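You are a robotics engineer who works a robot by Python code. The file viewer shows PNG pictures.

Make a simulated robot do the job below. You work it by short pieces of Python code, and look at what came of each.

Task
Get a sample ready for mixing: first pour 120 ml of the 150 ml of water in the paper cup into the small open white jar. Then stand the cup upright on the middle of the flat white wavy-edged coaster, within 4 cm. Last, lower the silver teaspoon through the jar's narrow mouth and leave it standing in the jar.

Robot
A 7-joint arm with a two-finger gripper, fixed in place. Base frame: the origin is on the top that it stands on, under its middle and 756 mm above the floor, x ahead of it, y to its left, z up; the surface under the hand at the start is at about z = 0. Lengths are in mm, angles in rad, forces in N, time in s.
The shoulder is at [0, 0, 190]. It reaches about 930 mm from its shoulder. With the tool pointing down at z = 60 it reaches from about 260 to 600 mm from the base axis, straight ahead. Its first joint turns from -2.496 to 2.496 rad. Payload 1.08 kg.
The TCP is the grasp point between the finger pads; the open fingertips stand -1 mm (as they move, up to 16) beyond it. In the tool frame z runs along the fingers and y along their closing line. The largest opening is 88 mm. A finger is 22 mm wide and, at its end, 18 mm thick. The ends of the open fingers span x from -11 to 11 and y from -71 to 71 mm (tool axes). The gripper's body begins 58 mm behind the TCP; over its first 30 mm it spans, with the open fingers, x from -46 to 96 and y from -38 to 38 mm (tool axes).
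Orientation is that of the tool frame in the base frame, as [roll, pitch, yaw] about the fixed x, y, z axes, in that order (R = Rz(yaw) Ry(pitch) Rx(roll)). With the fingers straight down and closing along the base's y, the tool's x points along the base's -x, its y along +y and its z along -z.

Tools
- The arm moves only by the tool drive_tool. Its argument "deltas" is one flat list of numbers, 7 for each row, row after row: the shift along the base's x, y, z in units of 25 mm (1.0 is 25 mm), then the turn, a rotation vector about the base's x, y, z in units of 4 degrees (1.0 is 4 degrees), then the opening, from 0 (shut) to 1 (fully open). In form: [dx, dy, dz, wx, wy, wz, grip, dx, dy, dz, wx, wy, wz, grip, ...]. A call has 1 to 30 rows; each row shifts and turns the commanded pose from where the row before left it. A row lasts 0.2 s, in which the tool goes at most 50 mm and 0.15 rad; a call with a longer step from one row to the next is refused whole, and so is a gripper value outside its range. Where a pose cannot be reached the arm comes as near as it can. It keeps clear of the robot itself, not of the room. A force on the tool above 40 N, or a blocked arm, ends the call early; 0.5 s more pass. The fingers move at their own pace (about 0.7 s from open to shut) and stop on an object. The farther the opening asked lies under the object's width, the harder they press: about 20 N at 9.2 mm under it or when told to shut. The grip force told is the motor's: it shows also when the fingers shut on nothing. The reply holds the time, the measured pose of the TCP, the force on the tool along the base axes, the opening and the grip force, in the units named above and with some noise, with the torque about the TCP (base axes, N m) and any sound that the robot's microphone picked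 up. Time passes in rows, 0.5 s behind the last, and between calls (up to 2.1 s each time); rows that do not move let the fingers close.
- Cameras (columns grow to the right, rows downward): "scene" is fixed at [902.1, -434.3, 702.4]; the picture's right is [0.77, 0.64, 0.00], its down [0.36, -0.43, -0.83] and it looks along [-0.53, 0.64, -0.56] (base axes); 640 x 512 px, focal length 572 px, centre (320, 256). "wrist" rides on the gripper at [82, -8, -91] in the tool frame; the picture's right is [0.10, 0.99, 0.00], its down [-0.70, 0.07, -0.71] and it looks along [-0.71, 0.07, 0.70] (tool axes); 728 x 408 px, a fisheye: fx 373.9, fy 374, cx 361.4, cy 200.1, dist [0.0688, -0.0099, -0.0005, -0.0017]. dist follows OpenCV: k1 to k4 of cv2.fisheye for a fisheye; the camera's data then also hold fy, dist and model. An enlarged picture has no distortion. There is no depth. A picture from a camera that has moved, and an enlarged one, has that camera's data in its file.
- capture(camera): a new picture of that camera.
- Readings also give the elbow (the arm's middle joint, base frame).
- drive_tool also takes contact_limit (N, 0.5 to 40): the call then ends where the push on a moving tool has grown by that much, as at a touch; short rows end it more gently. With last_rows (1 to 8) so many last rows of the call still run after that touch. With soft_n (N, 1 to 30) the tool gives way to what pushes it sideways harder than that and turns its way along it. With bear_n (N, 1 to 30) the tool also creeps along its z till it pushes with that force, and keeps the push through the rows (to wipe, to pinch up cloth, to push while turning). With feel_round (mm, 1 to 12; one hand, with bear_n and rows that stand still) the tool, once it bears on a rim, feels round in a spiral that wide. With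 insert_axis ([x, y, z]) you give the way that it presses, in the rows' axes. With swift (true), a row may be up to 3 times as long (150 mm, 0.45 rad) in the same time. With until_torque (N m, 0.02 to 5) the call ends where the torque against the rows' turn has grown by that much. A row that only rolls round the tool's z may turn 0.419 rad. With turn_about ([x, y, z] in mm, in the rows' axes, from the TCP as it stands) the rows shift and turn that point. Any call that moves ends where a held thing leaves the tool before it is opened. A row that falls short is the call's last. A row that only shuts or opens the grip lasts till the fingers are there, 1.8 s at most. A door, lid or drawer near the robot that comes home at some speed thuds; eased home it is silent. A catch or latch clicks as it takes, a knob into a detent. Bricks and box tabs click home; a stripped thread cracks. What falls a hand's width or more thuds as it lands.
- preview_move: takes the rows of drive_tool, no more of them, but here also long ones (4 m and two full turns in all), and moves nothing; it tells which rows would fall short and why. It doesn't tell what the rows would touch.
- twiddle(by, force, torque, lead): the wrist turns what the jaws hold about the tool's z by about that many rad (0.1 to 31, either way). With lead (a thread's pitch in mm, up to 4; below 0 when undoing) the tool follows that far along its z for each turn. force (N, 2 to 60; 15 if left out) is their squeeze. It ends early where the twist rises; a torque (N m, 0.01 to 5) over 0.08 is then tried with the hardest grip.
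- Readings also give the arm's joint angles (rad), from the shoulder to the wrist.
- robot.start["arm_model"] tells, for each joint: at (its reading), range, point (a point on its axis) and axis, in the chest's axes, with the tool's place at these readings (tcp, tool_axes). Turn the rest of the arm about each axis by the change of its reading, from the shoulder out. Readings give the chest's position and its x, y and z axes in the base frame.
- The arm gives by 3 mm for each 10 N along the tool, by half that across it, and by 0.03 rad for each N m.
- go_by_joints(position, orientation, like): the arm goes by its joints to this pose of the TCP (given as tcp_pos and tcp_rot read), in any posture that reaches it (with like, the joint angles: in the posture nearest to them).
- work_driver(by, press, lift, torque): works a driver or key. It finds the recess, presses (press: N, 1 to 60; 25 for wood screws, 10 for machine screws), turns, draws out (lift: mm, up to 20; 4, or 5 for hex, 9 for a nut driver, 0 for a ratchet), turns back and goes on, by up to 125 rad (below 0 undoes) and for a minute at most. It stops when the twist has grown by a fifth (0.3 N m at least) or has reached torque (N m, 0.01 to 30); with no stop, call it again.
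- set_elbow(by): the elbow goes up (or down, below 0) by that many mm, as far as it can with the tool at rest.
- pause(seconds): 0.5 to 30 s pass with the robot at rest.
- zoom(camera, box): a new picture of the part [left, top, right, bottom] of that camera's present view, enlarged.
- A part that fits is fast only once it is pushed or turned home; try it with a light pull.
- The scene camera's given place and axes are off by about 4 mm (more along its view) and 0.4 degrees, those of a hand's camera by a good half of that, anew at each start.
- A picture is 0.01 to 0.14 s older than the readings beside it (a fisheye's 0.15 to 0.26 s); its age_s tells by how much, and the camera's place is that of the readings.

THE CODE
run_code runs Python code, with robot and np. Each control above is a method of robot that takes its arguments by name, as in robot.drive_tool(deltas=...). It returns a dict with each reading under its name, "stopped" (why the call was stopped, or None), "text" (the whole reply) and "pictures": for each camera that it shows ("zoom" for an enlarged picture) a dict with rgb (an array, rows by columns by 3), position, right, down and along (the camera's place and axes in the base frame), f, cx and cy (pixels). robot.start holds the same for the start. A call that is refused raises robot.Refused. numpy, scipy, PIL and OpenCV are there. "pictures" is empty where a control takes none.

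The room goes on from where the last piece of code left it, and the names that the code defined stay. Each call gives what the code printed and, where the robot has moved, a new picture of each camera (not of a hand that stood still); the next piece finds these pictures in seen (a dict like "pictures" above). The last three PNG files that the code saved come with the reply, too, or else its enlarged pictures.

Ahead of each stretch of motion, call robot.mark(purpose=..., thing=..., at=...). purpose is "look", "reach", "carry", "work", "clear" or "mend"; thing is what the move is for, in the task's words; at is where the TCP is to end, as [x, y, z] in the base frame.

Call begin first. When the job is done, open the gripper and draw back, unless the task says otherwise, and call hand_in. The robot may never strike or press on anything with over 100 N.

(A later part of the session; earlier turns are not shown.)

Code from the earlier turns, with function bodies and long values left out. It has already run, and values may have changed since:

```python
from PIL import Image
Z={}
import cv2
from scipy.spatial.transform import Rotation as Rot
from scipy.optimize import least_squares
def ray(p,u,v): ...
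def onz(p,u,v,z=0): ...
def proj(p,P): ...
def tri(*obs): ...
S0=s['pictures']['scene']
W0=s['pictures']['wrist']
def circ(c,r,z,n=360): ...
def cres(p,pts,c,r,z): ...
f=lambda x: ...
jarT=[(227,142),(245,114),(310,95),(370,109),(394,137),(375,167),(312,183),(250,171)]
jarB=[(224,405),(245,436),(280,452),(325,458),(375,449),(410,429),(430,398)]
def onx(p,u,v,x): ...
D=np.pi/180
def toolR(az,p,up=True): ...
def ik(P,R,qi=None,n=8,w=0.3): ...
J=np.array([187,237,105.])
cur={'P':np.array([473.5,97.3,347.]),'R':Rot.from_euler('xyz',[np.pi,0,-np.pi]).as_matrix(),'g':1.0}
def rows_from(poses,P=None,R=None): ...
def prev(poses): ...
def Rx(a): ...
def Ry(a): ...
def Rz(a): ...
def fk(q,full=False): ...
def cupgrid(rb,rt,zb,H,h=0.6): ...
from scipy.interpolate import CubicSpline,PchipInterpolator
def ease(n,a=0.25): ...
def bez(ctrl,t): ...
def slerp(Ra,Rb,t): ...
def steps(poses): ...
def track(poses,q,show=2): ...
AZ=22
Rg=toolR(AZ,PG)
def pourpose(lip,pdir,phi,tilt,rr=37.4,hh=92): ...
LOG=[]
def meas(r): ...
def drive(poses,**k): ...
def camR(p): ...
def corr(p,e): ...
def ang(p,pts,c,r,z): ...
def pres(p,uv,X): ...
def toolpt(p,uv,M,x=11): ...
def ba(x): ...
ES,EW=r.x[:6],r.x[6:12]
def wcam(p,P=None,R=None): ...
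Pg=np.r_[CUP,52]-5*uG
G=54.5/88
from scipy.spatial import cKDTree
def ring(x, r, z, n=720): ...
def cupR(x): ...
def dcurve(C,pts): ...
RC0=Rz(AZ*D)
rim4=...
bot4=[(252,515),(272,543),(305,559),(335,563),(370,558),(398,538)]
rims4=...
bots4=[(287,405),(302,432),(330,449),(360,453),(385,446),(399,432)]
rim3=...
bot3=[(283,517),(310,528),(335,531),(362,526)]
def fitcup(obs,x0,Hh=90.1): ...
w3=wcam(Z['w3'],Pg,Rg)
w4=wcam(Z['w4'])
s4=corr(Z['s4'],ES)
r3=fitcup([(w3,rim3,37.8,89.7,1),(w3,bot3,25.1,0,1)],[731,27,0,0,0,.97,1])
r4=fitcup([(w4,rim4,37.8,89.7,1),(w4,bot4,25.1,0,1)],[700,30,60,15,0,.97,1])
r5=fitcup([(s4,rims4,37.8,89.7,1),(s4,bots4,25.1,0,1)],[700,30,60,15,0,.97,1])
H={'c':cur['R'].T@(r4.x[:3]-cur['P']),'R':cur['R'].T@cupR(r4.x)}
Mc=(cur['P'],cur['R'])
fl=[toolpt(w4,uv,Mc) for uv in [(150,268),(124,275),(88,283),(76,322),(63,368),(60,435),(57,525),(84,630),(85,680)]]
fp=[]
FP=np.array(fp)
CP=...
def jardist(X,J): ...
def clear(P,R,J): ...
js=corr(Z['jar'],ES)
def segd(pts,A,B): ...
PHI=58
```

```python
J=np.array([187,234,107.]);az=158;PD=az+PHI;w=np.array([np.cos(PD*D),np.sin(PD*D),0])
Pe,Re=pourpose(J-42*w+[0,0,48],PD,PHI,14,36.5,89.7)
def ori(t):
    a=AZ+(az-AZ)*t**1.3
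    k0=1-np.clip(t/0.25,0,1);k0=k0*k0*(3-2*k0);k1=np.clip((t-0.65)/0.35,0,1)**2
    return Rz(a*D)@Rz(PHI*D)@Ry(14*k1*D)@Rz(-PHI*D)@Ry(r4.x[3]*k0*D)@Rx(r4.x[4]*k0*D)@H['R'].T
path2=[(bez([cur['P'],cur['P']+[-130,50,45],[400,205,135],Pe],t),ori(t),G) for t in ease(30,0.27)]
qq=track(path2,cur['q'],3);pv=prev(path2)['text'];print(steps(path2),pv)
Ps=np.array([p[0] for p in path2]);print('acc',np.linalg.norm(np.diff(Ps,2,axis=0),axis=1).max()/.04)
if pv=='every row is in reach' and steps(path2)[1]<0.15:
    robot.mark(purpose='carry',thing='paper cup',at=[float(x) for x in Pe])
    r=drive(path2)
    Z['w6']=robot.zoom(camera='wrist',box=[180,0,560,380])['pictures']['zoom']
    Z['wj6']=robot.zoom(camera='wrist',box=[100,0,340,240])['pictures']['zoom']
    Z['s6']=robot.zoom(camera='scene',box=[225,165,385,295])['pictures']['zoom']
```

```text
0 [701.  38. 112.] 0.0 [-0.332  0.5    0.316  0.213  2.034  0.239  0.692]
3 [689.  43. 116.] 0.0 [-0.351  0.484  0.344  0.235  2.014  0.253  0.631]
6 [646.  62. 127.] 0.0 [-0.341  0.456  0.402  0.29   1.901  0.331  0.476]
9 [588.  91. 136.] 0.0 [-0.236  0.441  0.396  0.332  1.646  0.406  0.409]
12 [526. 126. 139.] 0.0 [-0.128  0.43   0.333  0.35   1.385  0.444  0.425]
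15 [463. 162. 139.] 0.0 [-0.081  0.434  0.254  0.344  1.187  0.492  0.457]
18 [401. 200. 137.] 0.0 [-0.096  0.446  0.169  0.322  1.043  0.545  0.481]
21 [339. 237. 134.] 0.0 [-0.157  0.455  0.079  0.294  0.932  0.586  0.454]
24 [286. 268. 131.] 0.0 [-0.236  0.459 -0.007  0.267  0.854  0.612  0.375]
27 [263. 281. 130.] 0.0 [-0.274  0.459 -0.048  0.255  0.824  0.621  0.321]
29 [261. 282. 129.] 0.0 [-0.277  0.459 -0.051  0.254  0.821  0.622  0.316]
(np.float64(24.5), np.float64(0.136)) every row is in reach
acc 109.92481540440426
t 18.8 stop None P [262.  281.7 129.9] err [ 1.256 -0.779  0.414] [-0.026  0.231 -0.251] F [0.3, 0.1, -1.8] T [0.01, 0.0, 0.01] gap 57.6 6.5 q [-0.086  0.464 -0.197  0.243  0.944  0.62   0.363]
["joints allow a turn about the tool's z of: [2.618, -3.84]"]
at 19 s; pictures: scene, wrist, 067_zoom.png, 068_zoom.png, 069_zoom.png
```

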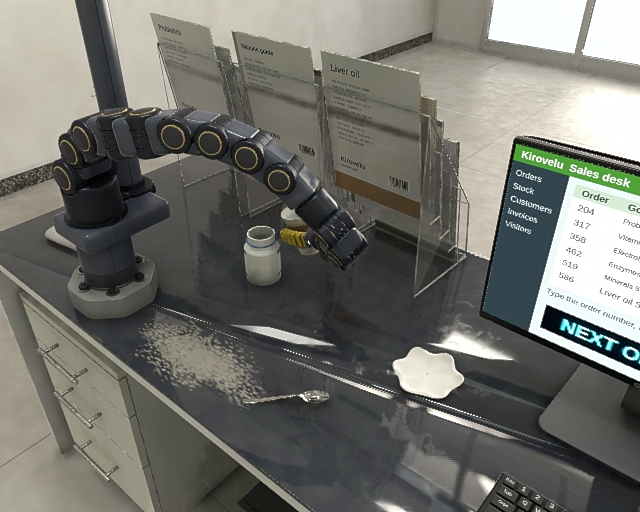

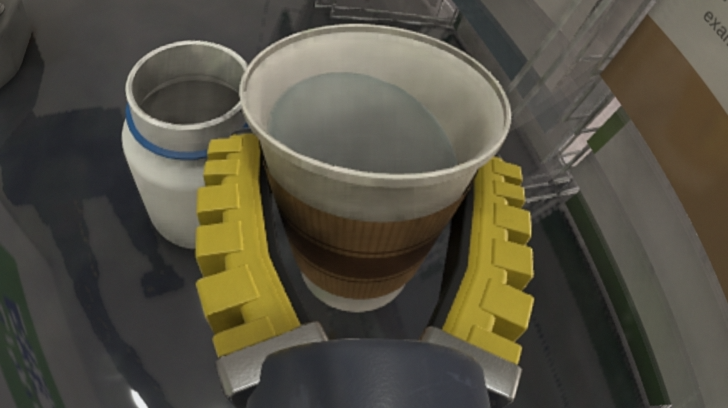

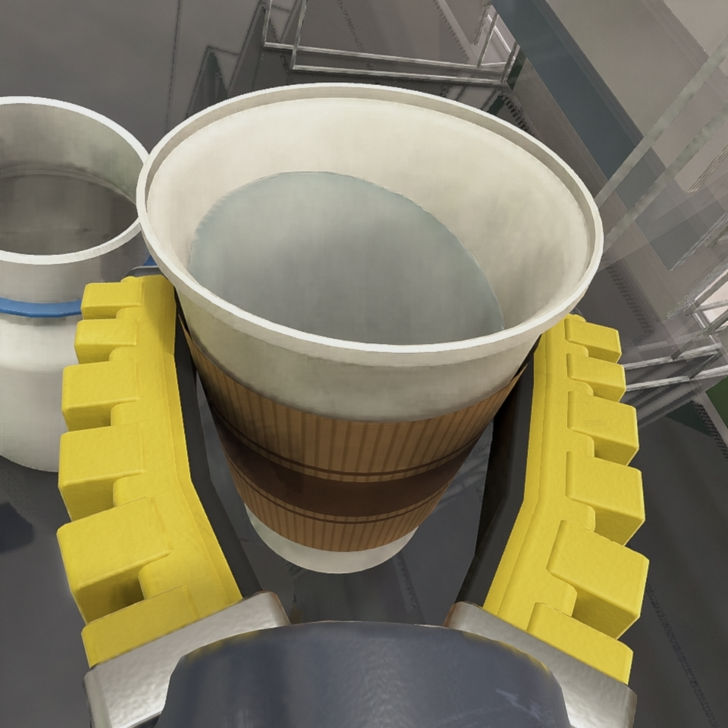

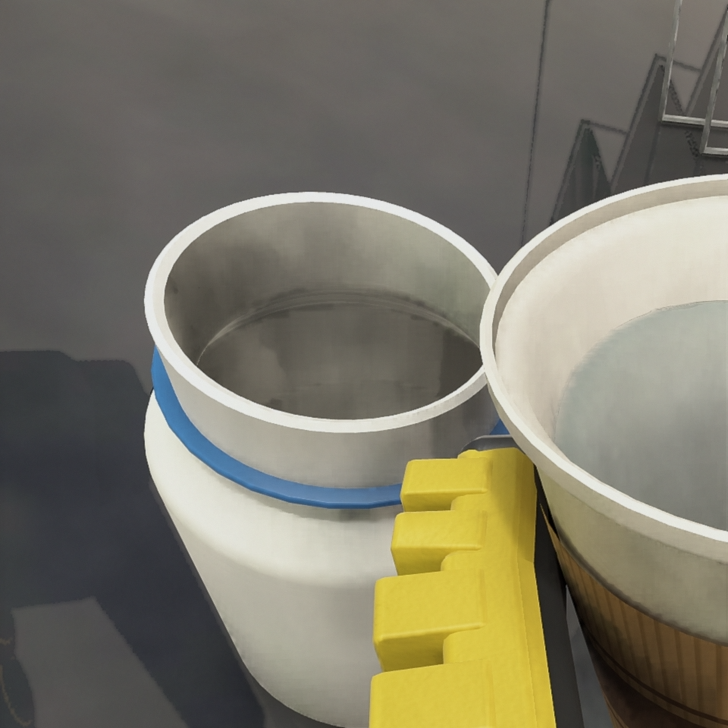

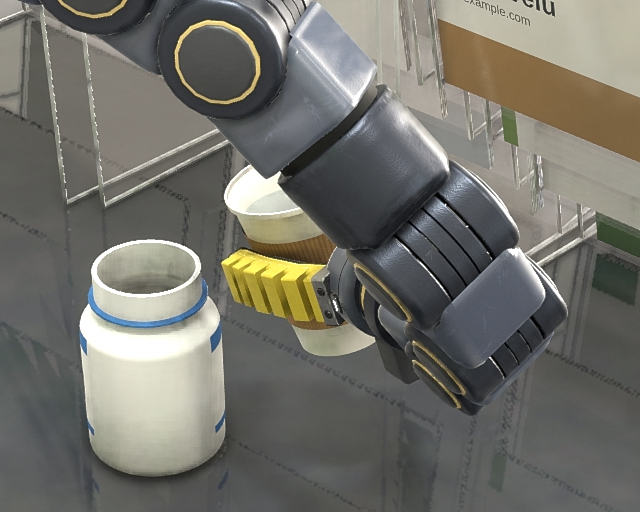

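```python
RT=Rg.T@Rz(AZ*D)   # cup frame at grasp, in tool axes
def fit_in_hand(p,rim,bot,x0=None):
    global RC0,H
    RC0=RT;pc=wcam(p,np.zeros(3),np.eye(3))
    r=fitcup([(pc,rim,37.8,89.7,1),(pc,bot,25.1,0,1)],np.r_[H['c'],14,0,.96,1])
    H={'c':r.x[:3],'R':cupR(r.x),'x':r.x};print('cup in hand',r.x,'rms',np.sqrt(np.mean(r.fun**2)),'TCP in cup',H['R'].T@(-H['c']))
rim6=[(137,201),(148,158),(190,117),(260,91),(345,83),(440,95),(520,129),(580,180),(604,243),(588,295),(540,333),(470,352),(410,354),(330,346),(250,321),(185,282),(148,240)]
bot6=[(250,522),(268,549),(300,568),(337,574),(372,568),(402,548)]
fit_in_hand(Z['w6'],rim6,bot6)
wj=wcam(Z['wj6'])
jo=[(145,301),(155,262),(190,223),(245,199),(310,192),(380,201),(440,225),(485,261),(470,399),(420,424),(350,433),(280,425),(215,399),(165,355)]
ji=[(164,300),(175,262),(205,230),(310,201),(380,210),(440,236),(480,275),(455,392),(410,412),(345,420),(280,410),(220,384),(180,347)]
jb=[(246,668),(265,692),(300,714),(345,726)]
for z in (103,105,107,109,111):
    print(z,least_squares(lambda x:cres(wj,jo,x[:2],x[2],z),[190,230,28]).x,least_squares(lambda x:cres(wj,ji,x[:2],x[2],z),[190,230,28]).x,least_squares(lambda x:cres(js,jarT,x[:2],x[2],z),[200,200,30]).x)
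print('reported cam - my cam',corr(Z['wj6'],EW)['position']-wj['position'])
def overlay(p,curves,name,scale=1):
    im=np.ascontiguousarray(p['rgb'].copy())
    for C,col in curves:
        for u,v in proj(p,C):
            if abs(u)<5000 and abs(v)<5000:cv2.circle(im,(int(round(u)),int(round(v))),1,col,-1)
    Image.fromarray(im).save(name)
def hring(r,z,n=60):return ring(H['x'],r,z,n)@cur['R'].T+cur['P']
overlay(corr(Z['s6'],ES),[(hring(37.8,89.7),(255,0,0)),(hring(25.1,0),(255,0,0)),(np.array(fl)@cur['R'].T+cur['P'],(0,0,255))],'o1.png')
```

```text
cup in hand [-53.568   0.791   8.108  14.403  -0.636   0.964   1.002] rms 1.1951451841269574 TCP in cup [-4.732  0.192 53.977]
103 [181.62  231.897  28.814] [181.533 231.892  26.134] [181.971 237.196  27.981]
105 [183.726 231.889  28.348] [183.641 231.885  25.711] [184.374 234.959  27.888]
107 [185.833 231.881  27.882] [185.749 231.877  25.288] [186.776 232.722  27.796]
109 [187.94  231.873  27.415] [187.858 231.869  24.865] [189.178 230.485  27.703]
111 [190.047 231.866  26.949] [189.966 231.861  24.442] [191.581 228.248  27.611]
reported cam - my cam [0.125 0.278 2.017]
at 19 s; pictures: o1.png
```

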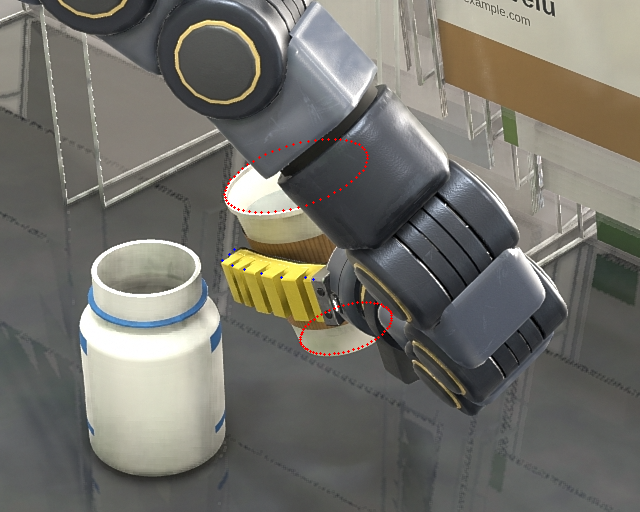

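```python
J=np.array([186.3,232.,107.3])
def cupstate(P=None,R=None):
    P=cur['P'] if P is None else P;R=cur['R'] if R is None else R
    Rc=R@H['R'];ax=Rc[:,2];g=Rc.T@[0,0,-1.];phi=np.arctan2(g[1],g[0])
    lip=P+R@H['c']+Rc@[36.5*np.cos(phi),36.5*np.sin(phi),89.7]
    return np.arccos(ax[2])/D,np.arctan2(ax[1],ax[0])/D%360,phi/D,lip
print(cupstate())
PHI=56;PD=214;w=np.array([np.cos(PD*D),np.sin(PD*D),0]);OFF=11
def minh(t,off=OFF,m=5):
    for h in np.arange(0,90,.5):
        if min(clear(*pourpose(J-off*w+[0,0,h],PD,PHI,t,36.5,89.7),J))>m:return h
TT=np.arange(20,81,5);HH=np.array([minh(t) for t in TT]);print(dict(zip(TT.tolist(),HH.tolist())))
hp=np.polyfit(TT,HH,3);hf=lambda t:np.polyval(hp,t)+0.5
def pp(t):return pourpose(J-OFF*w+[0,0,hf(t)],PD,PHI,t,36.5,89.7)
t0,_,_,lip0=cupstate()
tl=PchipInterpolator([0,2,10,14,24,25],[t0,t0+1.5,29,33.5,43.4,44])(np.arange(1,26))
P0_,R0_=pp(t0);dP=cur['P']-P0_;dR=Rot.from_matrix(cur['R']@R0_.T).as_rotvec()
kk=np.r_[1-ease(10,0.45),np.zeros(15)]
path=[(pp(t)[0]+k*dP,Rot.from_rotvec(k*dR).as_matrix()@pp(t)[1],G) for t,k in zip(tl,kk)]
for P,R,_ in path[::3]:
    st=cupstate(P,R);print(round(st[0],1),st[3]-J,np.round(clear(P,R,J),1))
pv=prev(path)['text'];print(steps(path),pv)
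if pv=='every row is in reach' and min(min(clear(P,R,J)) for P,R,_ in path)>4:
    robot.mark(purpose='work',thing='water in the paper cup',at=[float(x) for x in pp(70)[0]])
    r=drive(path)
    Z['s7']=robot.zoom(camera='scene',box=[225,180,345,290])['pictures']['zoom']
    Z['wj7']=robot.zoom(camera='wrist',box=[130,0,370,240])['pictures']['zoom']
    Z['w7']=robot.zoom(camera='wrist',box=[180,0,560,380])['pictures']['zoom']
```

```text
(np.float64(16.10894872546994), np.float64(206.440153968223), np.float64(48.73509254928915), array([216.27 , 264.477, 152.853]))
{20: 43.5, 25: 36.0, 30: 30.0, 35: 25.5, 40: 22.0, 45: 19.0, 50: 16.5, 55: 14.0, 60: 12.5, 65: 10.5, 70: 8.5, 75: 7.0, 80: 7.0}
16.8 [29.903 32.11  44.489] [28.3 31.7]
19.9 [23.564 23.455 40.867] [20.9 23.1]
24.6 [12.561 10.092 36.646] [8.9 9.5]
29.0 [ 9.119  6.151 32.133] [6.  5.6]
32.4 [ 9.119  6.151 28.656] [5.9 5.6]
35.7 [ 9.119  6.151 25.76 ] [5.6 5.5]
38.9 [ 9.119  6.151 23.199] [5.7 5.4]
41.8 [ 9.119  6.151 21.159] [5.4 5.2]
44.0 [ 9.119  6.151 19.777] [5.4 5.2]
(np.float64(5.3), np.float64(0.029)) every row is in reach
t 25.0 stop None P [242.5 263.9 127.1] err [ 1.004 -0.469 -1.362] [-0.    -0.213 -0.199] F [-0.2, -0.1, -1.1] T [-0.02, 0.01, -0.03] gap 57.3 5.9 q [-0.019  0.363 -0.304  0.36   1.133  0.529 -0.302]
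["joints allow a turn about the tool's z of: [3.316, -2.793]"]
at 25 s; pictures: scene, wrist, 073_zoom.png, 074_zoom.png, 075_zoom.png
```

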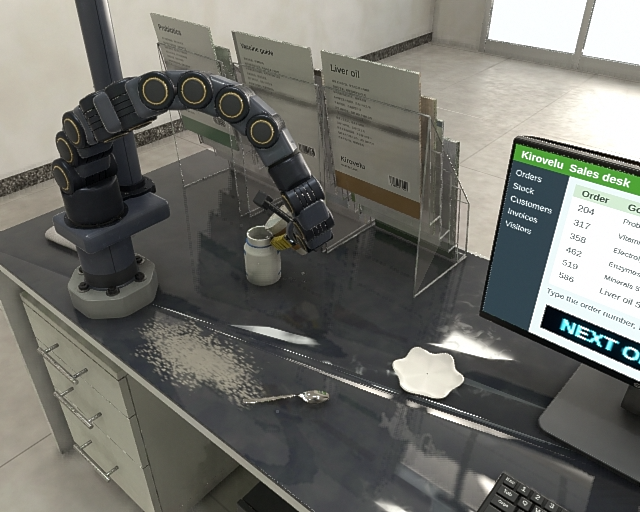

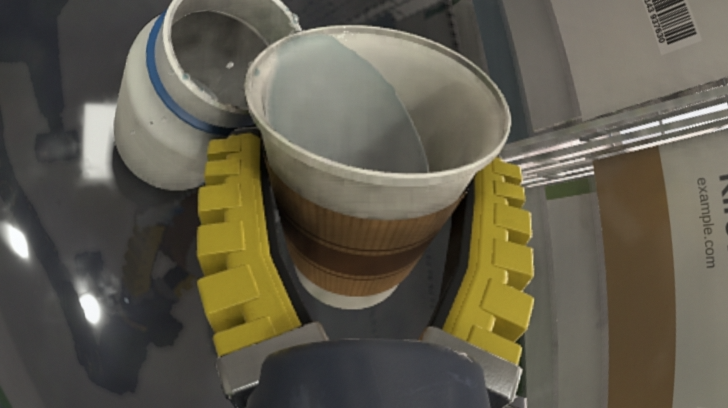

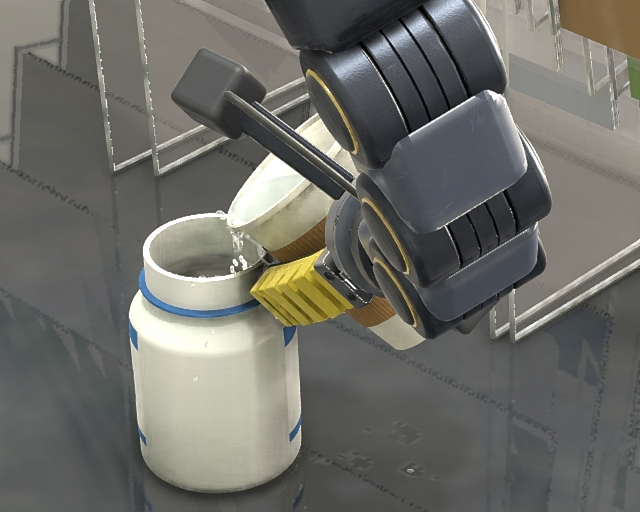

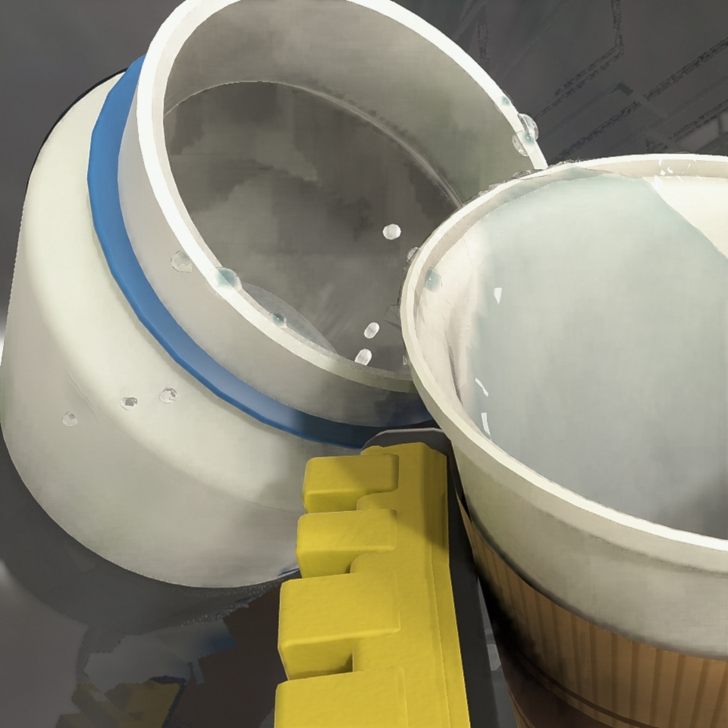

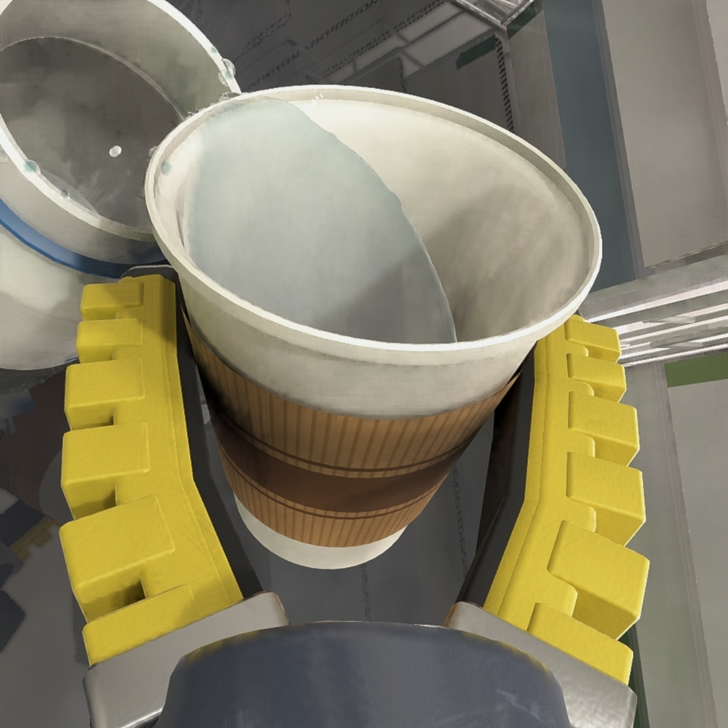

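```python
Z['s8']=robot.zoom(camera='scene',box=[240,215,330,300])['pictures']['zoom']
Z['w8']=robot.zoom(camera='wrist',box=[180,0,560,380])['pictures']['zoom']
Z['wt8']=robot.zoom(camera='wrist',box=[0,0,330,330])['pictures']['zoom']
Image.fromarray(Z['s7']['rgb'][170:330,130:330]).resize((1000,800),Image.BICUBIC).save('a.png')
Image.fromarray(Z['s8']['rgb']).resize((1280,1024),Image.BICUBIC).save('b.png')
Image.fromarray(np.hstack([Z['wt8']['rgb'],Z['w8']['rgb']])).save('c.png')
s7=corr(Z['s7'],ES)
for uv in [(405,432),(357,464),(412,470),(367,428),(325,462)]:
    X=onz(s7,*uv,0);print(X,(X-J)@w)
```

```text
[241.843 296.057   0.   ] -81.86781776558875
[241.815 263.608   0.   ] -63.69895250716671
[263.672 276.173   0.   ] -88.84543156210579
[226.478 287.165   0.   ] -64.15726926208188
[229.811 255.429   0.   ] -49.1739579644918
at 27 s; pictures: a.png, b.png, c.png
```

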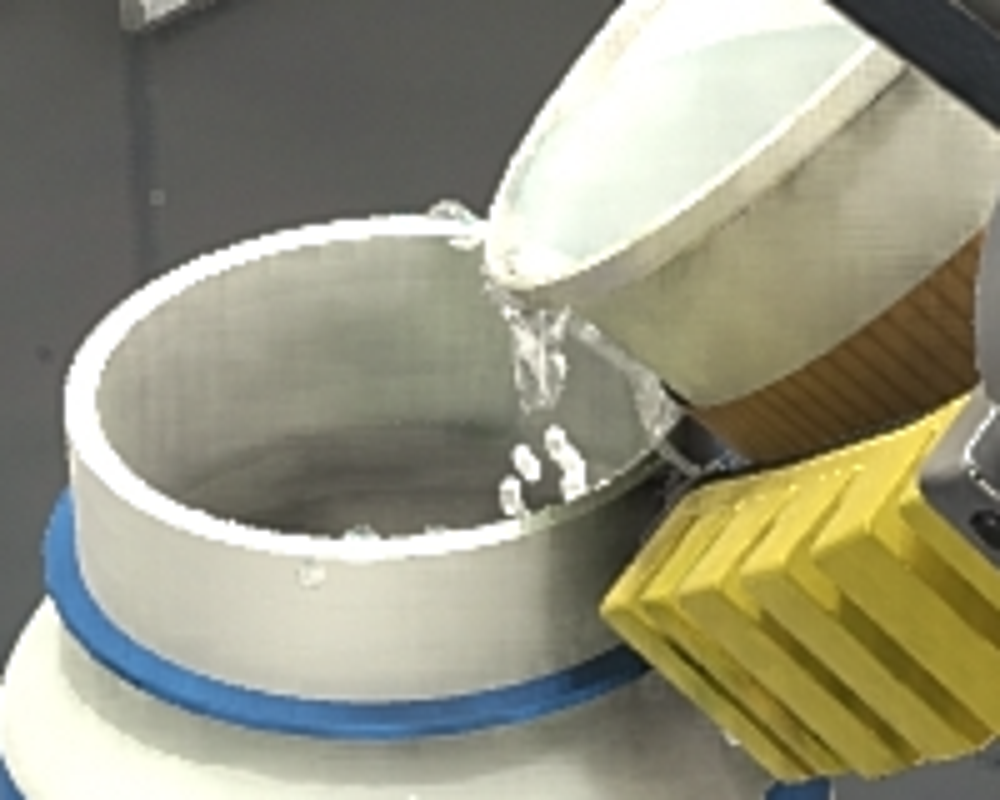

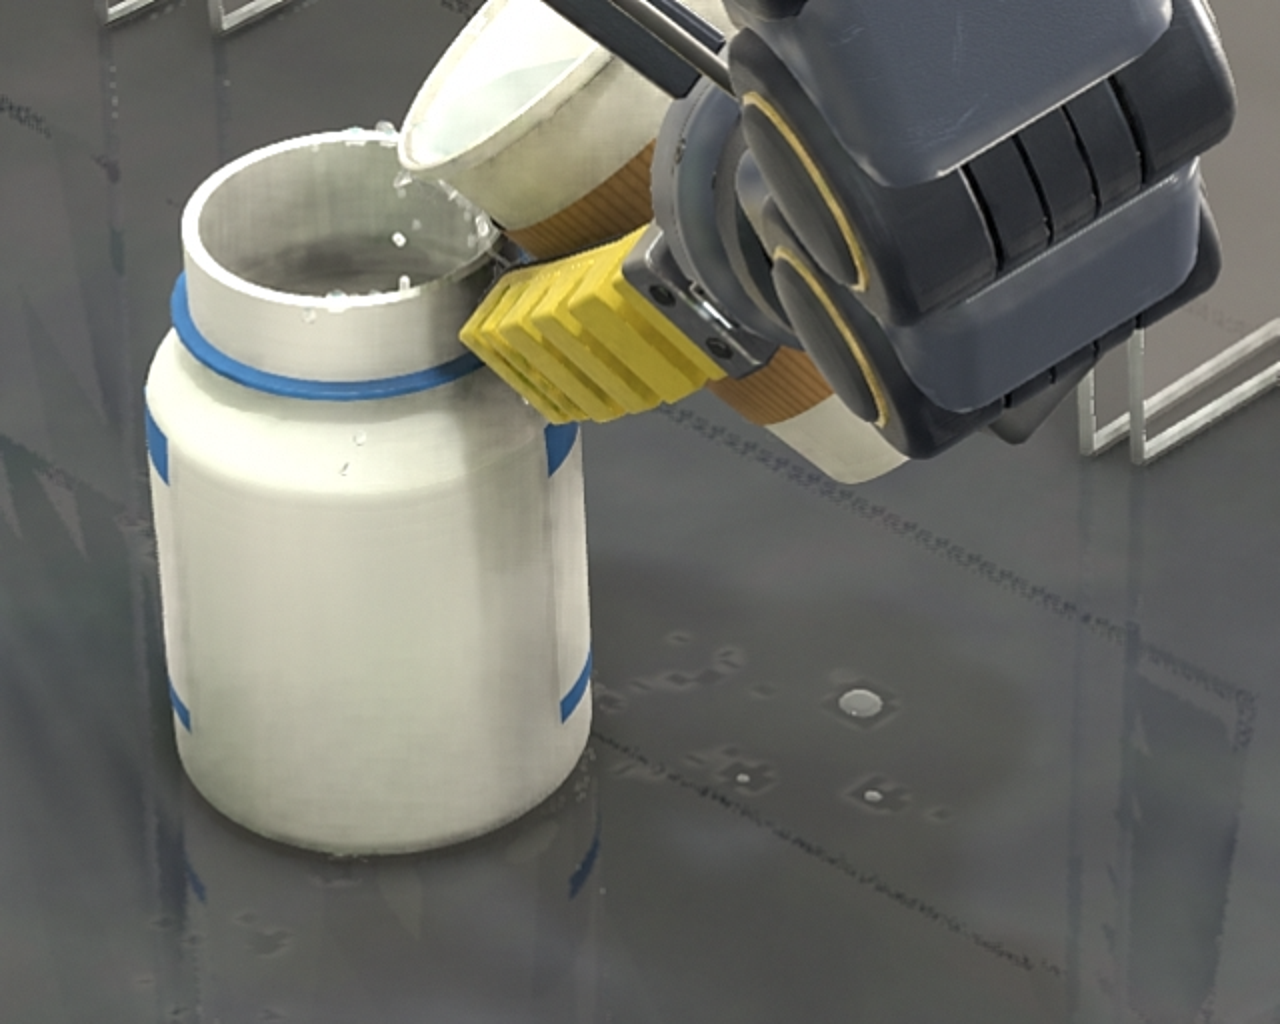

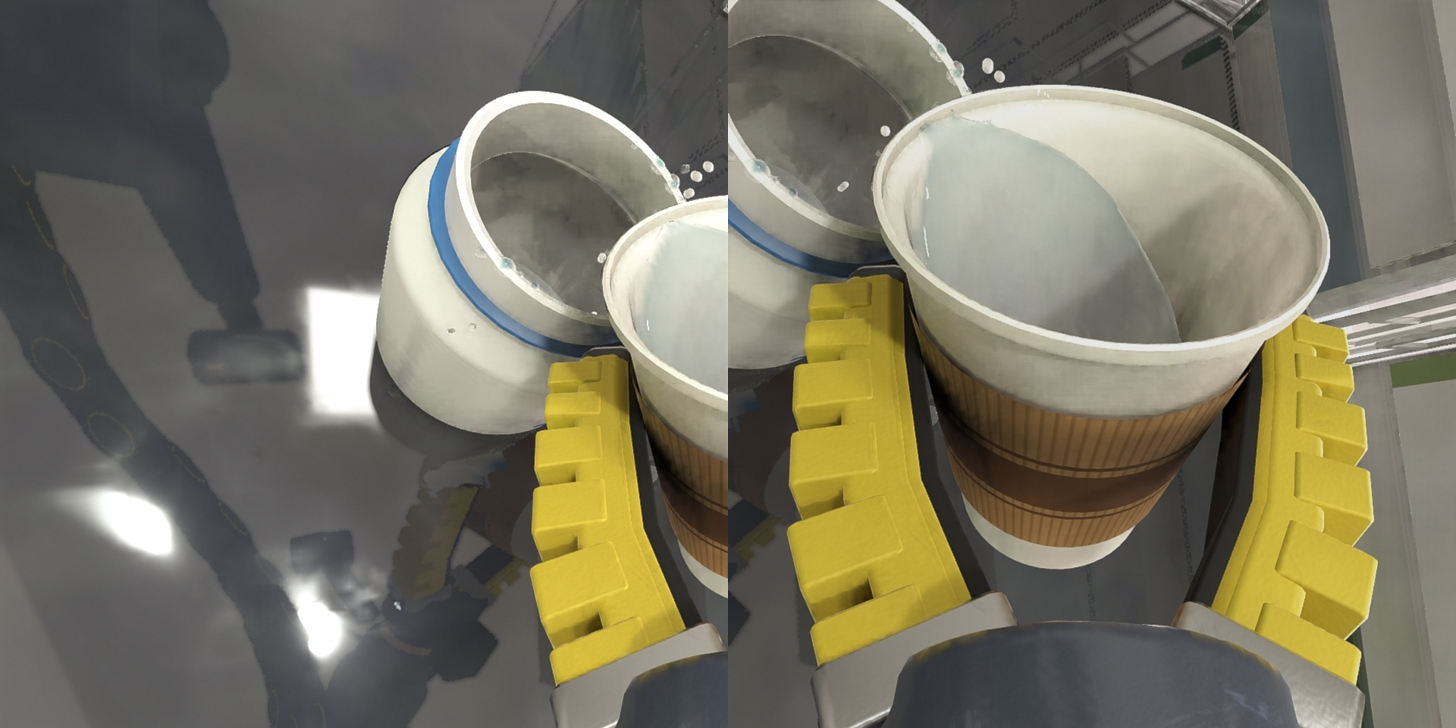

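```python
OFF=0
TT=np.arange(35,81,5);HH=np.array([minh(t,OFF,5.5) for t in TT]);print(dict(zip(TT.tolist(),HH.tolist())))
hp=np.polyfit(TT,HH,3)
t0=44
tl=PchipInterpolator([0,3,6,26,28],[44,44,46,65,66])(np.arange(1,29))
P0_,R0_=pp(t0);dP=cur['P']-P0_
kk=np.r_[1-ease(5,0.45),np.zeros(23)]
path=[(pp(t)[0]+k*dP,pp(t)[1],G) for t,k in zip(tl,kk)]
pv=prev(path)['text'];mc=min(min(clear(P,R,J)) for P,R,_ in path);print(steps(path),pv,mc)
if pv=='every row is in reach' and mc>4:
    robot.mark(purpose='work',thing='water in the paper cup',at=[float(x) for x in pp(70)[0]])
    r=drive(path)
    Z['s9']=robot.zoom(camera='scene',box=[240,205,330,300])['pictures']['zoom']
    Z['wj9']=robot.zoom(camera='wrist',box=[130,0,370,240])['pictures']['zoom']
    Z['w9']=robot.zoom(camera='wrist',box=[180,0,560,380])['pictures']['zoom']
```

```text
{35: 40.0, 40: 34.5, 45: 29.5, 50: 25.5, 55: 22.5, 60: 19.5, 65: 17.0, 70: 14.5, 75: 12.5, 80: 10.0}
(np.float64(5.7), np.float64(0.019)) every row is in reach 5.2395722716154385
t 35.1 stop None P [229.5 255.9 145.1] err [ 0.744  0.125 -0.29 ] [-0.156 -0.107  0.033] F [-0.2, 0.6, -0.4] T [-0.01, -0.04, 0.0] gap 57.3 6.1 q [-0.138  0.286 -0.239  0.468  1.244  0.466 -0.838]
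["joints allow a turn about the tool's z of: [3.84, -2.618]"]
at 35 s; pictures: scene, wrist, 082_zoom.png, 083_zoom.png, 084_zoom.png
```

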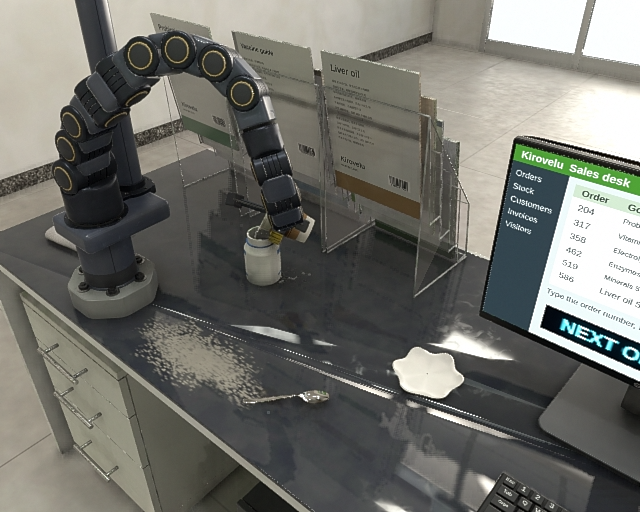

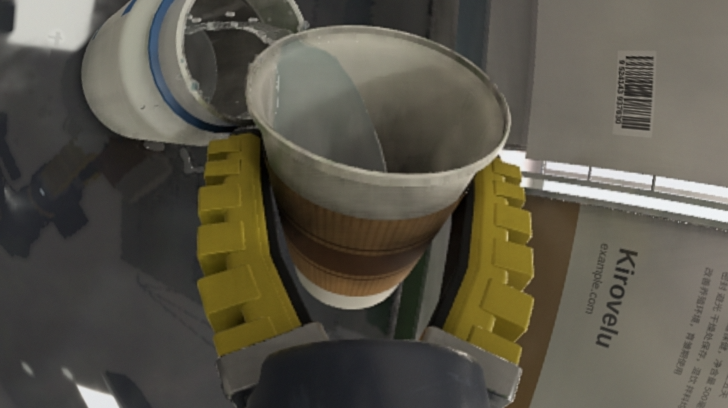

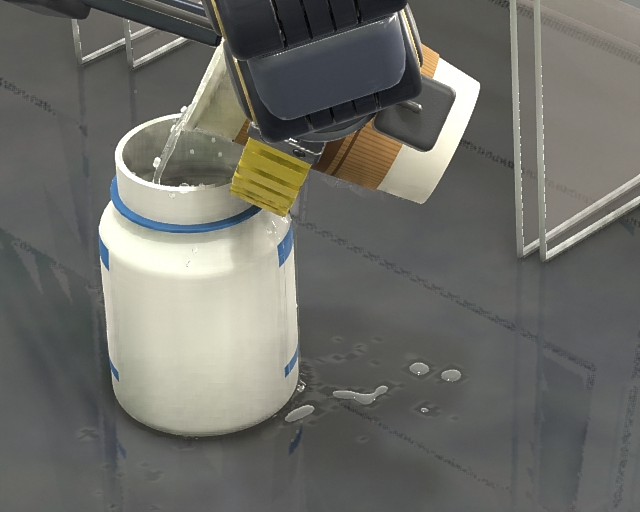

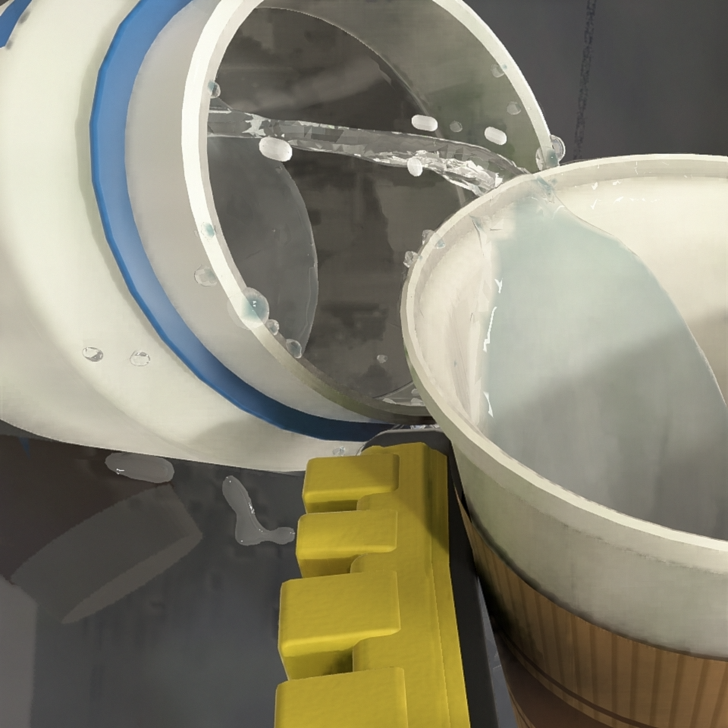

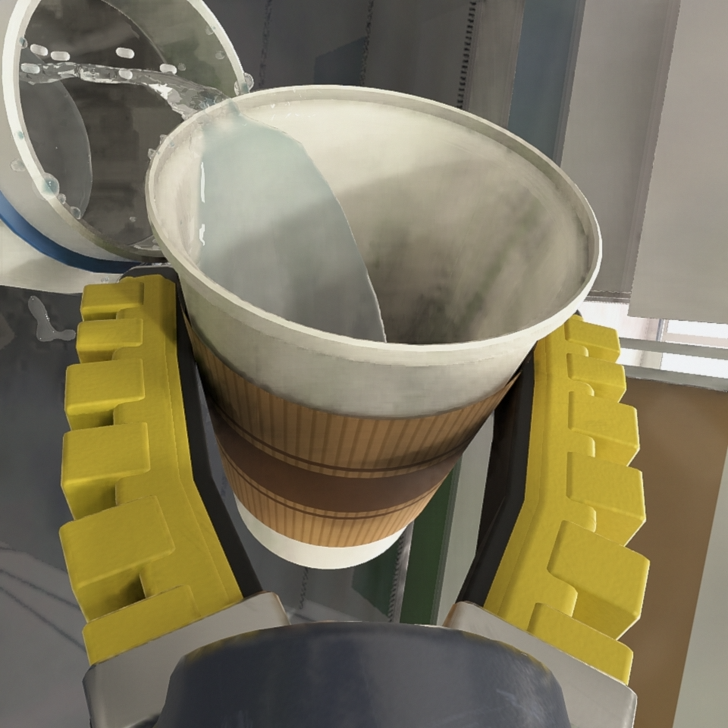

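```python
Hold=dict(H)
rim9=[(146,196),(156,155),(197,117),(262,92),(335,85),(430,96),(515,131),(578,182),(602,242),(586,293),(540,331),(470,349),(410,352),(330,343),(252,318),(190,279),(156,237)]
bot9=[(237,505),(252,535),(288,560),(330,569),(368,563),(400,540)]
fit_in_hand(Z['w9'],rim9,bot9);print(cupstate(),cupstate()[3]-J)
def rin(z):return 31.4+(z-68)*0.116
def wall_hit(p,uv):
    o,d=ray(wcam(p,np.zeros(3),np.eye(3)),*uv);o=H['R'].T@(o-H['c']);d=H['R'].T@d
    ts=np.arange(60,260,0.05);X=o+ts[:,None]*d
    ins=(np.hypot(X[:,0]/H['x'][6],X[:,1]/H['x'][5])<rin(X[:,2]))
    return X[np.nonzero(ins)[0][-1]] if ins.any() else np.full(3,np.nan)
g_=np.mgrid[-35:35:0.5,-35:35:0.5,5.25:90:0.5].reshape(3,-1).T+[.25,.25,0]
VOX=g_[np.hypot(g_[:,0],g_[:,1])<rin(g_[:,2])];print('V68',(VOX[:,2]<68).sum()*.125/1000)
def volume(p,pts,R):
    up=(R@H['R']).T@[0,0,1.];Xs=np.array([wall_hit(p,uv) for uv in pts]);lv=Xs@up
    sc=np.array([H['x'][6],H['x'][5],1]);hv=(VOX*sc)@up
    lipl=((circ([0,0],rin(89.7),89.7)*sc)@up).min()
    print('levels rel. lip',lv-lipl,'z',Xs[:,2]);print('tilt',np.arccos(up[2])/D,'V',(hv<np.nanmean(lv)).sum()*.125/1000,'V at lip',(hv<lipl).sum()*.125/1000)
volume(Z['w9'],[(270,128),(305,151),(330,190),(355,245),(372,295),(385,338),(203,170),(201,215),(200,255)],cur['R'])
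volume(Z['w8'],[(272,125),(330,152),(380,197),(420,255),(450,335),(196,180),(194,240)],meas(LOG[-2])[1])
Z['s10']=robot.zoom(camera='scene',box=[240,205,330,300])['pictures']['zoom']
Z['w10']=robot.zoom(camera='wrist',box=[180,0,560,380])['pictures']['zoom']
Z['wz10']=robot.zoom(camera='wrist',box=[225,0,425,200])['pictures']['zoom']
```

```text
cup in hand [-54.468  -0.468   9.477  14.377   0.531   0.963   0.997] rms 1.50912393310664 TCP in cup [-6.016  0.041 54.96 ]
(np.float64(65.0197029146116), np.float64(213.30481077194156), np.float64(55.71182943539529), array([185.629, 233.415, 123.933])) [-0.671  1.415 16.633]
V68 153.2275
levels rel. lip [-0.422  0.481  0.685  0.835  0.951  1.531 -0.76  -1.901 -2.315] z [84.595 78.772 69.89  56.71  43.942 32.622 83.262 76.404 70.447]
tilt 65.0197029146116 V 48.156125 V at lip 48.59025
levels rel. lip [-2.084 -2.424 -2.099 -1.657 -1.57  -2.696 -6.213] z [85.057 78.216 69.235 58.69  45.521 82.902 74.687]
tilt 43.20030153555133 V 119.014125 V at lip 129.649375
at 37 s; pictures: 086_zoom.png, 087_zoom.png, 088_zoom.png
```

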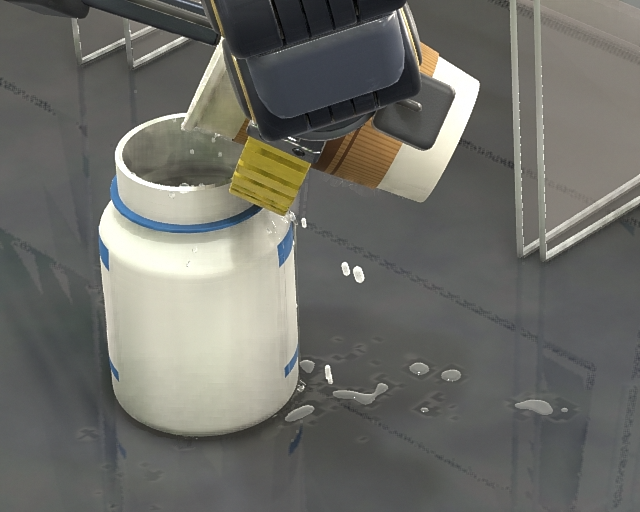

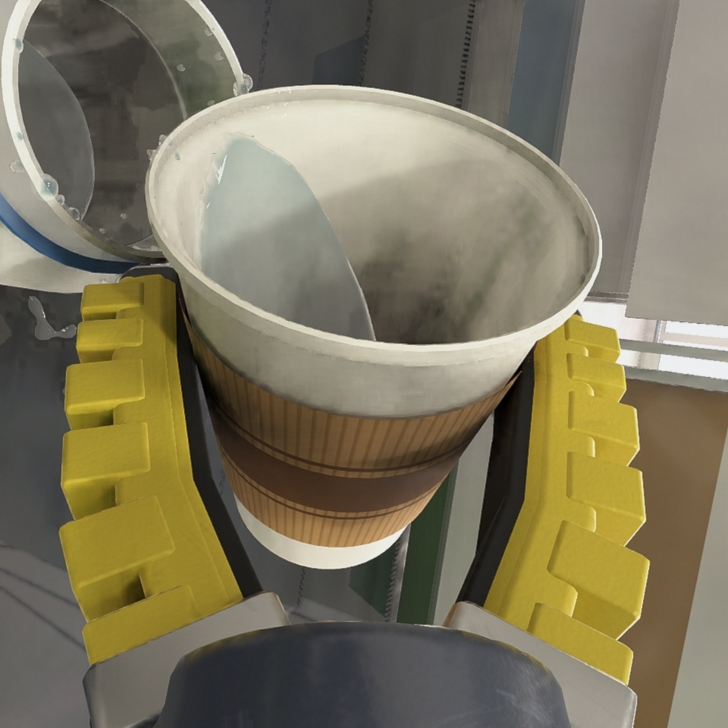

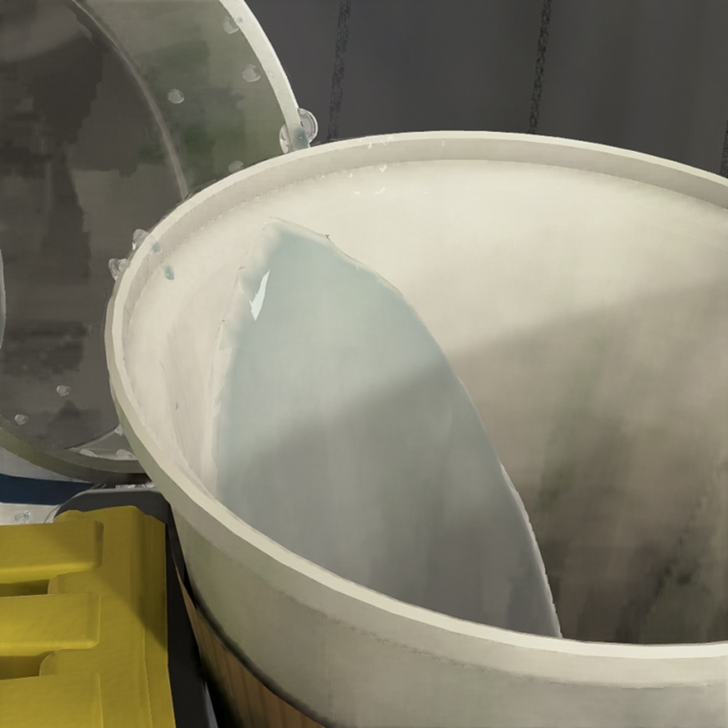

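```python
volume(Z['w10'],[(240,134),(270,148),(300,172),(330,226),(355,280),(374,338),(210,185),(202,220),(201,260)],cur['R'])
r=robot.pause(seconds=3);print(r['text'])
Z['s11']=robot.zoom(camera='scene',box=[235,225,335,305])['pictures']['zoom']
Z['w11']=robot.zoom(camera='wrist',box=[225,0,425,200])['pictures']['zoom']
Z['wj11']=robot.zoom(camera='wrist',box=[70,0,320,230])['pictures']['zoom']
```

```text
levels rel. lip [-1.334 -1.74  -1.399 -1.889 -1.696 -1.495 -2.296 -2.248 -2.659] z [85.32  80.734 74.493 61.304 47.274 31.368 79.662 75.365 69.357]
tilt 65.0197029146116 V 40.98 V at lip 48.59025
clock: 42.4
tcp_pos: [229.5, 255.8, 145.2]
tcp_rot: [2.19, -0.394, -2.611]
contact_force: [-0.4, -0.6, -0.3]
mean force: [-0.04, 0.03, -0.78]
ft_torque: [-0.07, 0.02, -0.02]
finger_gap: 57.3
gripper_force: 5.7
joint angles: [-0.138, 0.286, -0.239, 0.468, 1.244, 0.468, -0.838]
elbow: [297.4, 123.5, 441.6]
chest position: [0.0, 1.1, 274.8]
chest axes: [[1.0, 0.0, 0.0], [0.0, 1.0, 0.0], [0.0, 0.0, 1.0]]
at 42 s; pictures: scene, wrist, 090_zoom.png, 091_zoom.png, 092_zoom.png
```

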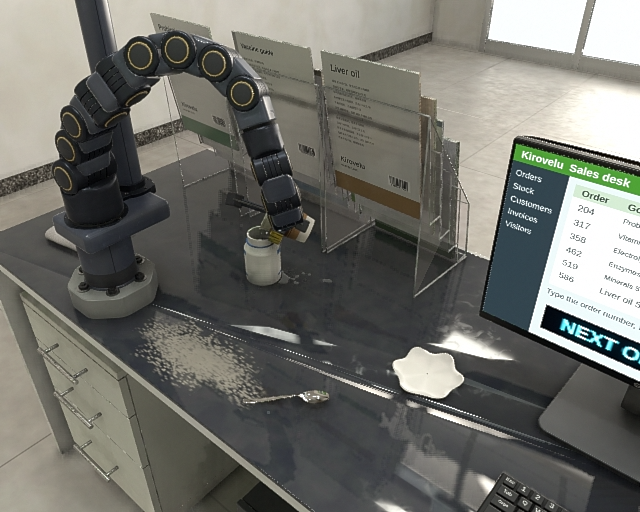

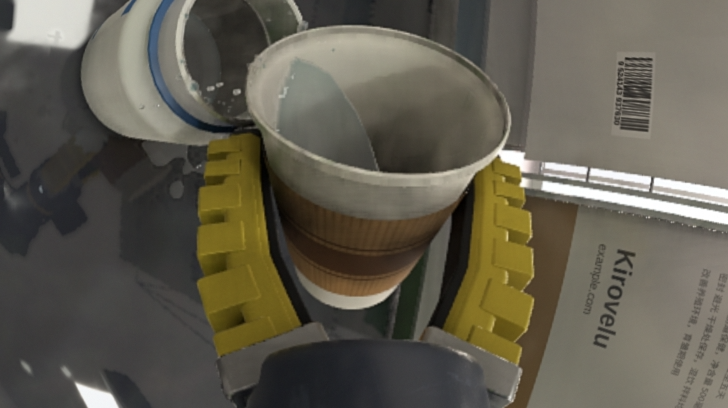

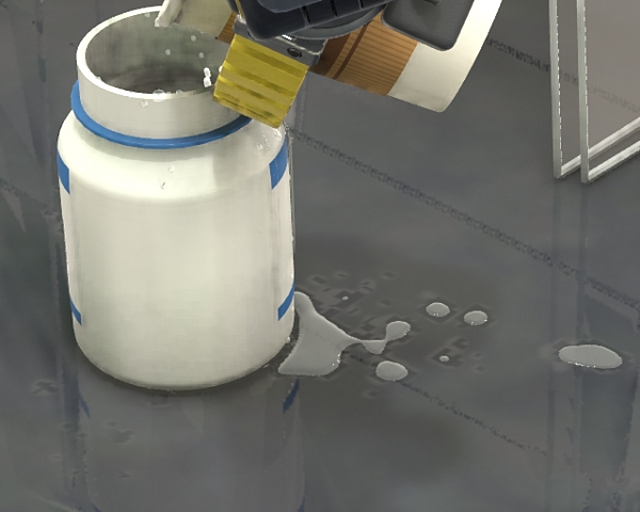

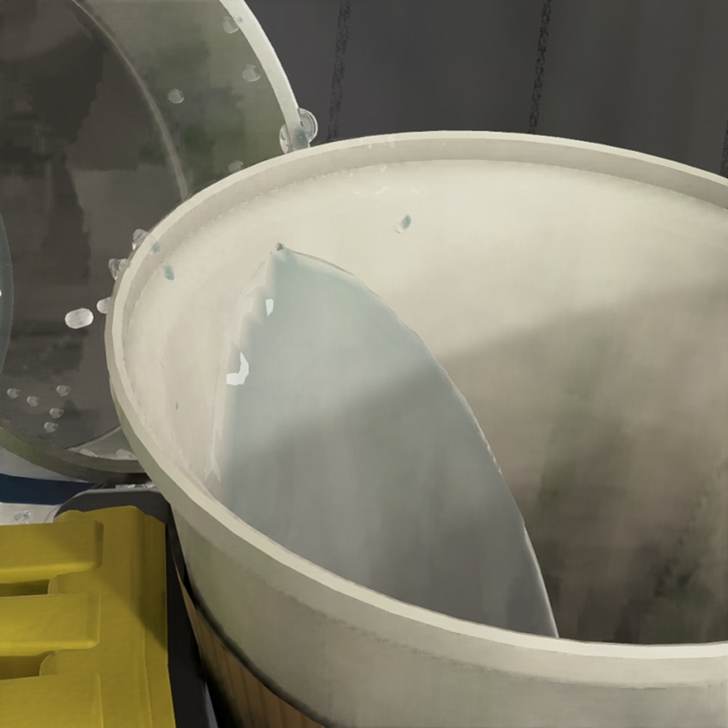

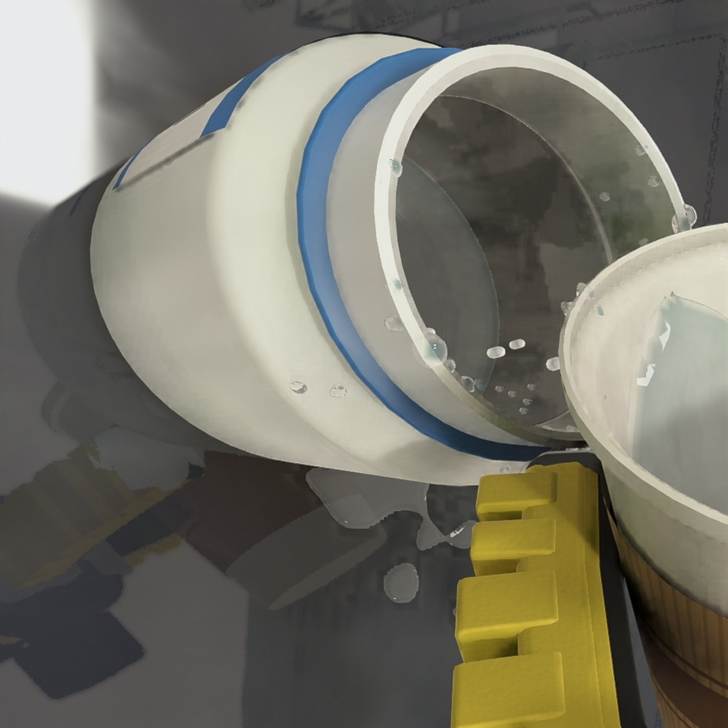

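```python
def simpour(tl,k=0.33,V=39.3):
    T=np.arange(0,len(tl)*.2+.5,.005);th=np.interp(T,np.arange(len(tl)+1)*.2,np.r_[66,tl]);V0=V;qm=0
    for t in th:
        d=t-66;E=max(0,V-(38.8-3.6*d+0.05*d*d));q=k*E**1.5;qm=max(q,qm);V-=q*.005
    return round(V0-V,1),round(qm,1)
best=None
for dl in np.arange(4,8,.1):
    tl=np.r_[66+dl*np.array([.45,.85,1,1,1]),66+dl-3.5,66+dl-9,57,53,51,50]
    e=abs(simpour(tl)[0]-11.5)
    if best is None or e<best[0]:best=(e,tl)
tl=best[1];print(tl,[simpour(tl,k) for k in (.2,.33,.5)])
Hnew=H;H=Hold
path=[(*pp(t),G) for t in tl]
H=Hnew
mc=min(min(clear(P,R,J)) for P,R,_ in path);print(steps(path),mc)
assert mc>3
r=drive(path)
Z['s12']=robot.zoom(camera='scene',box=[235,215,335,305])['pictures']['zoom']
Z['w12']=robot.zoom(camera='wrist',box=[180,0,560,380])['pictures']['zoom']
Z['wj12']=robot.zoom(camera='wrist',box=[70,0,320,230])['pictures']['zoom']
```

```text
[68.565 70.845 71.7   71.7   71.7   68.2   62.7   57.    53.    51.    50.   ] [(np.float64(8.7), np.float64(11.6)), (np.float64(11.4), np.float64(16.4)), (np.float64(13.6), np.float64(21.5))]
(np.float64(2.9), np.float64(0.099)) 6.0055513080537
t 45.3 stop None P [232.6 258.1 139.8] err [ 0.583  0.125 -0.549] [ 0.104 -0.128 -0.333] F [-0.4, -0.2, -0.1] T [-0.02, 0.04, -0.01] gap 57.3 5.9 q [-0.072  0.328 -0.281  0.405  1.162  0.513 -0.476]
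["joints allow a turn about the tool's z of: [3.316, -2.618]"]
at 45 s; pictures: scene, wrist, 095_zoom.png, 096_zoom.png, 097_zoom.png
```

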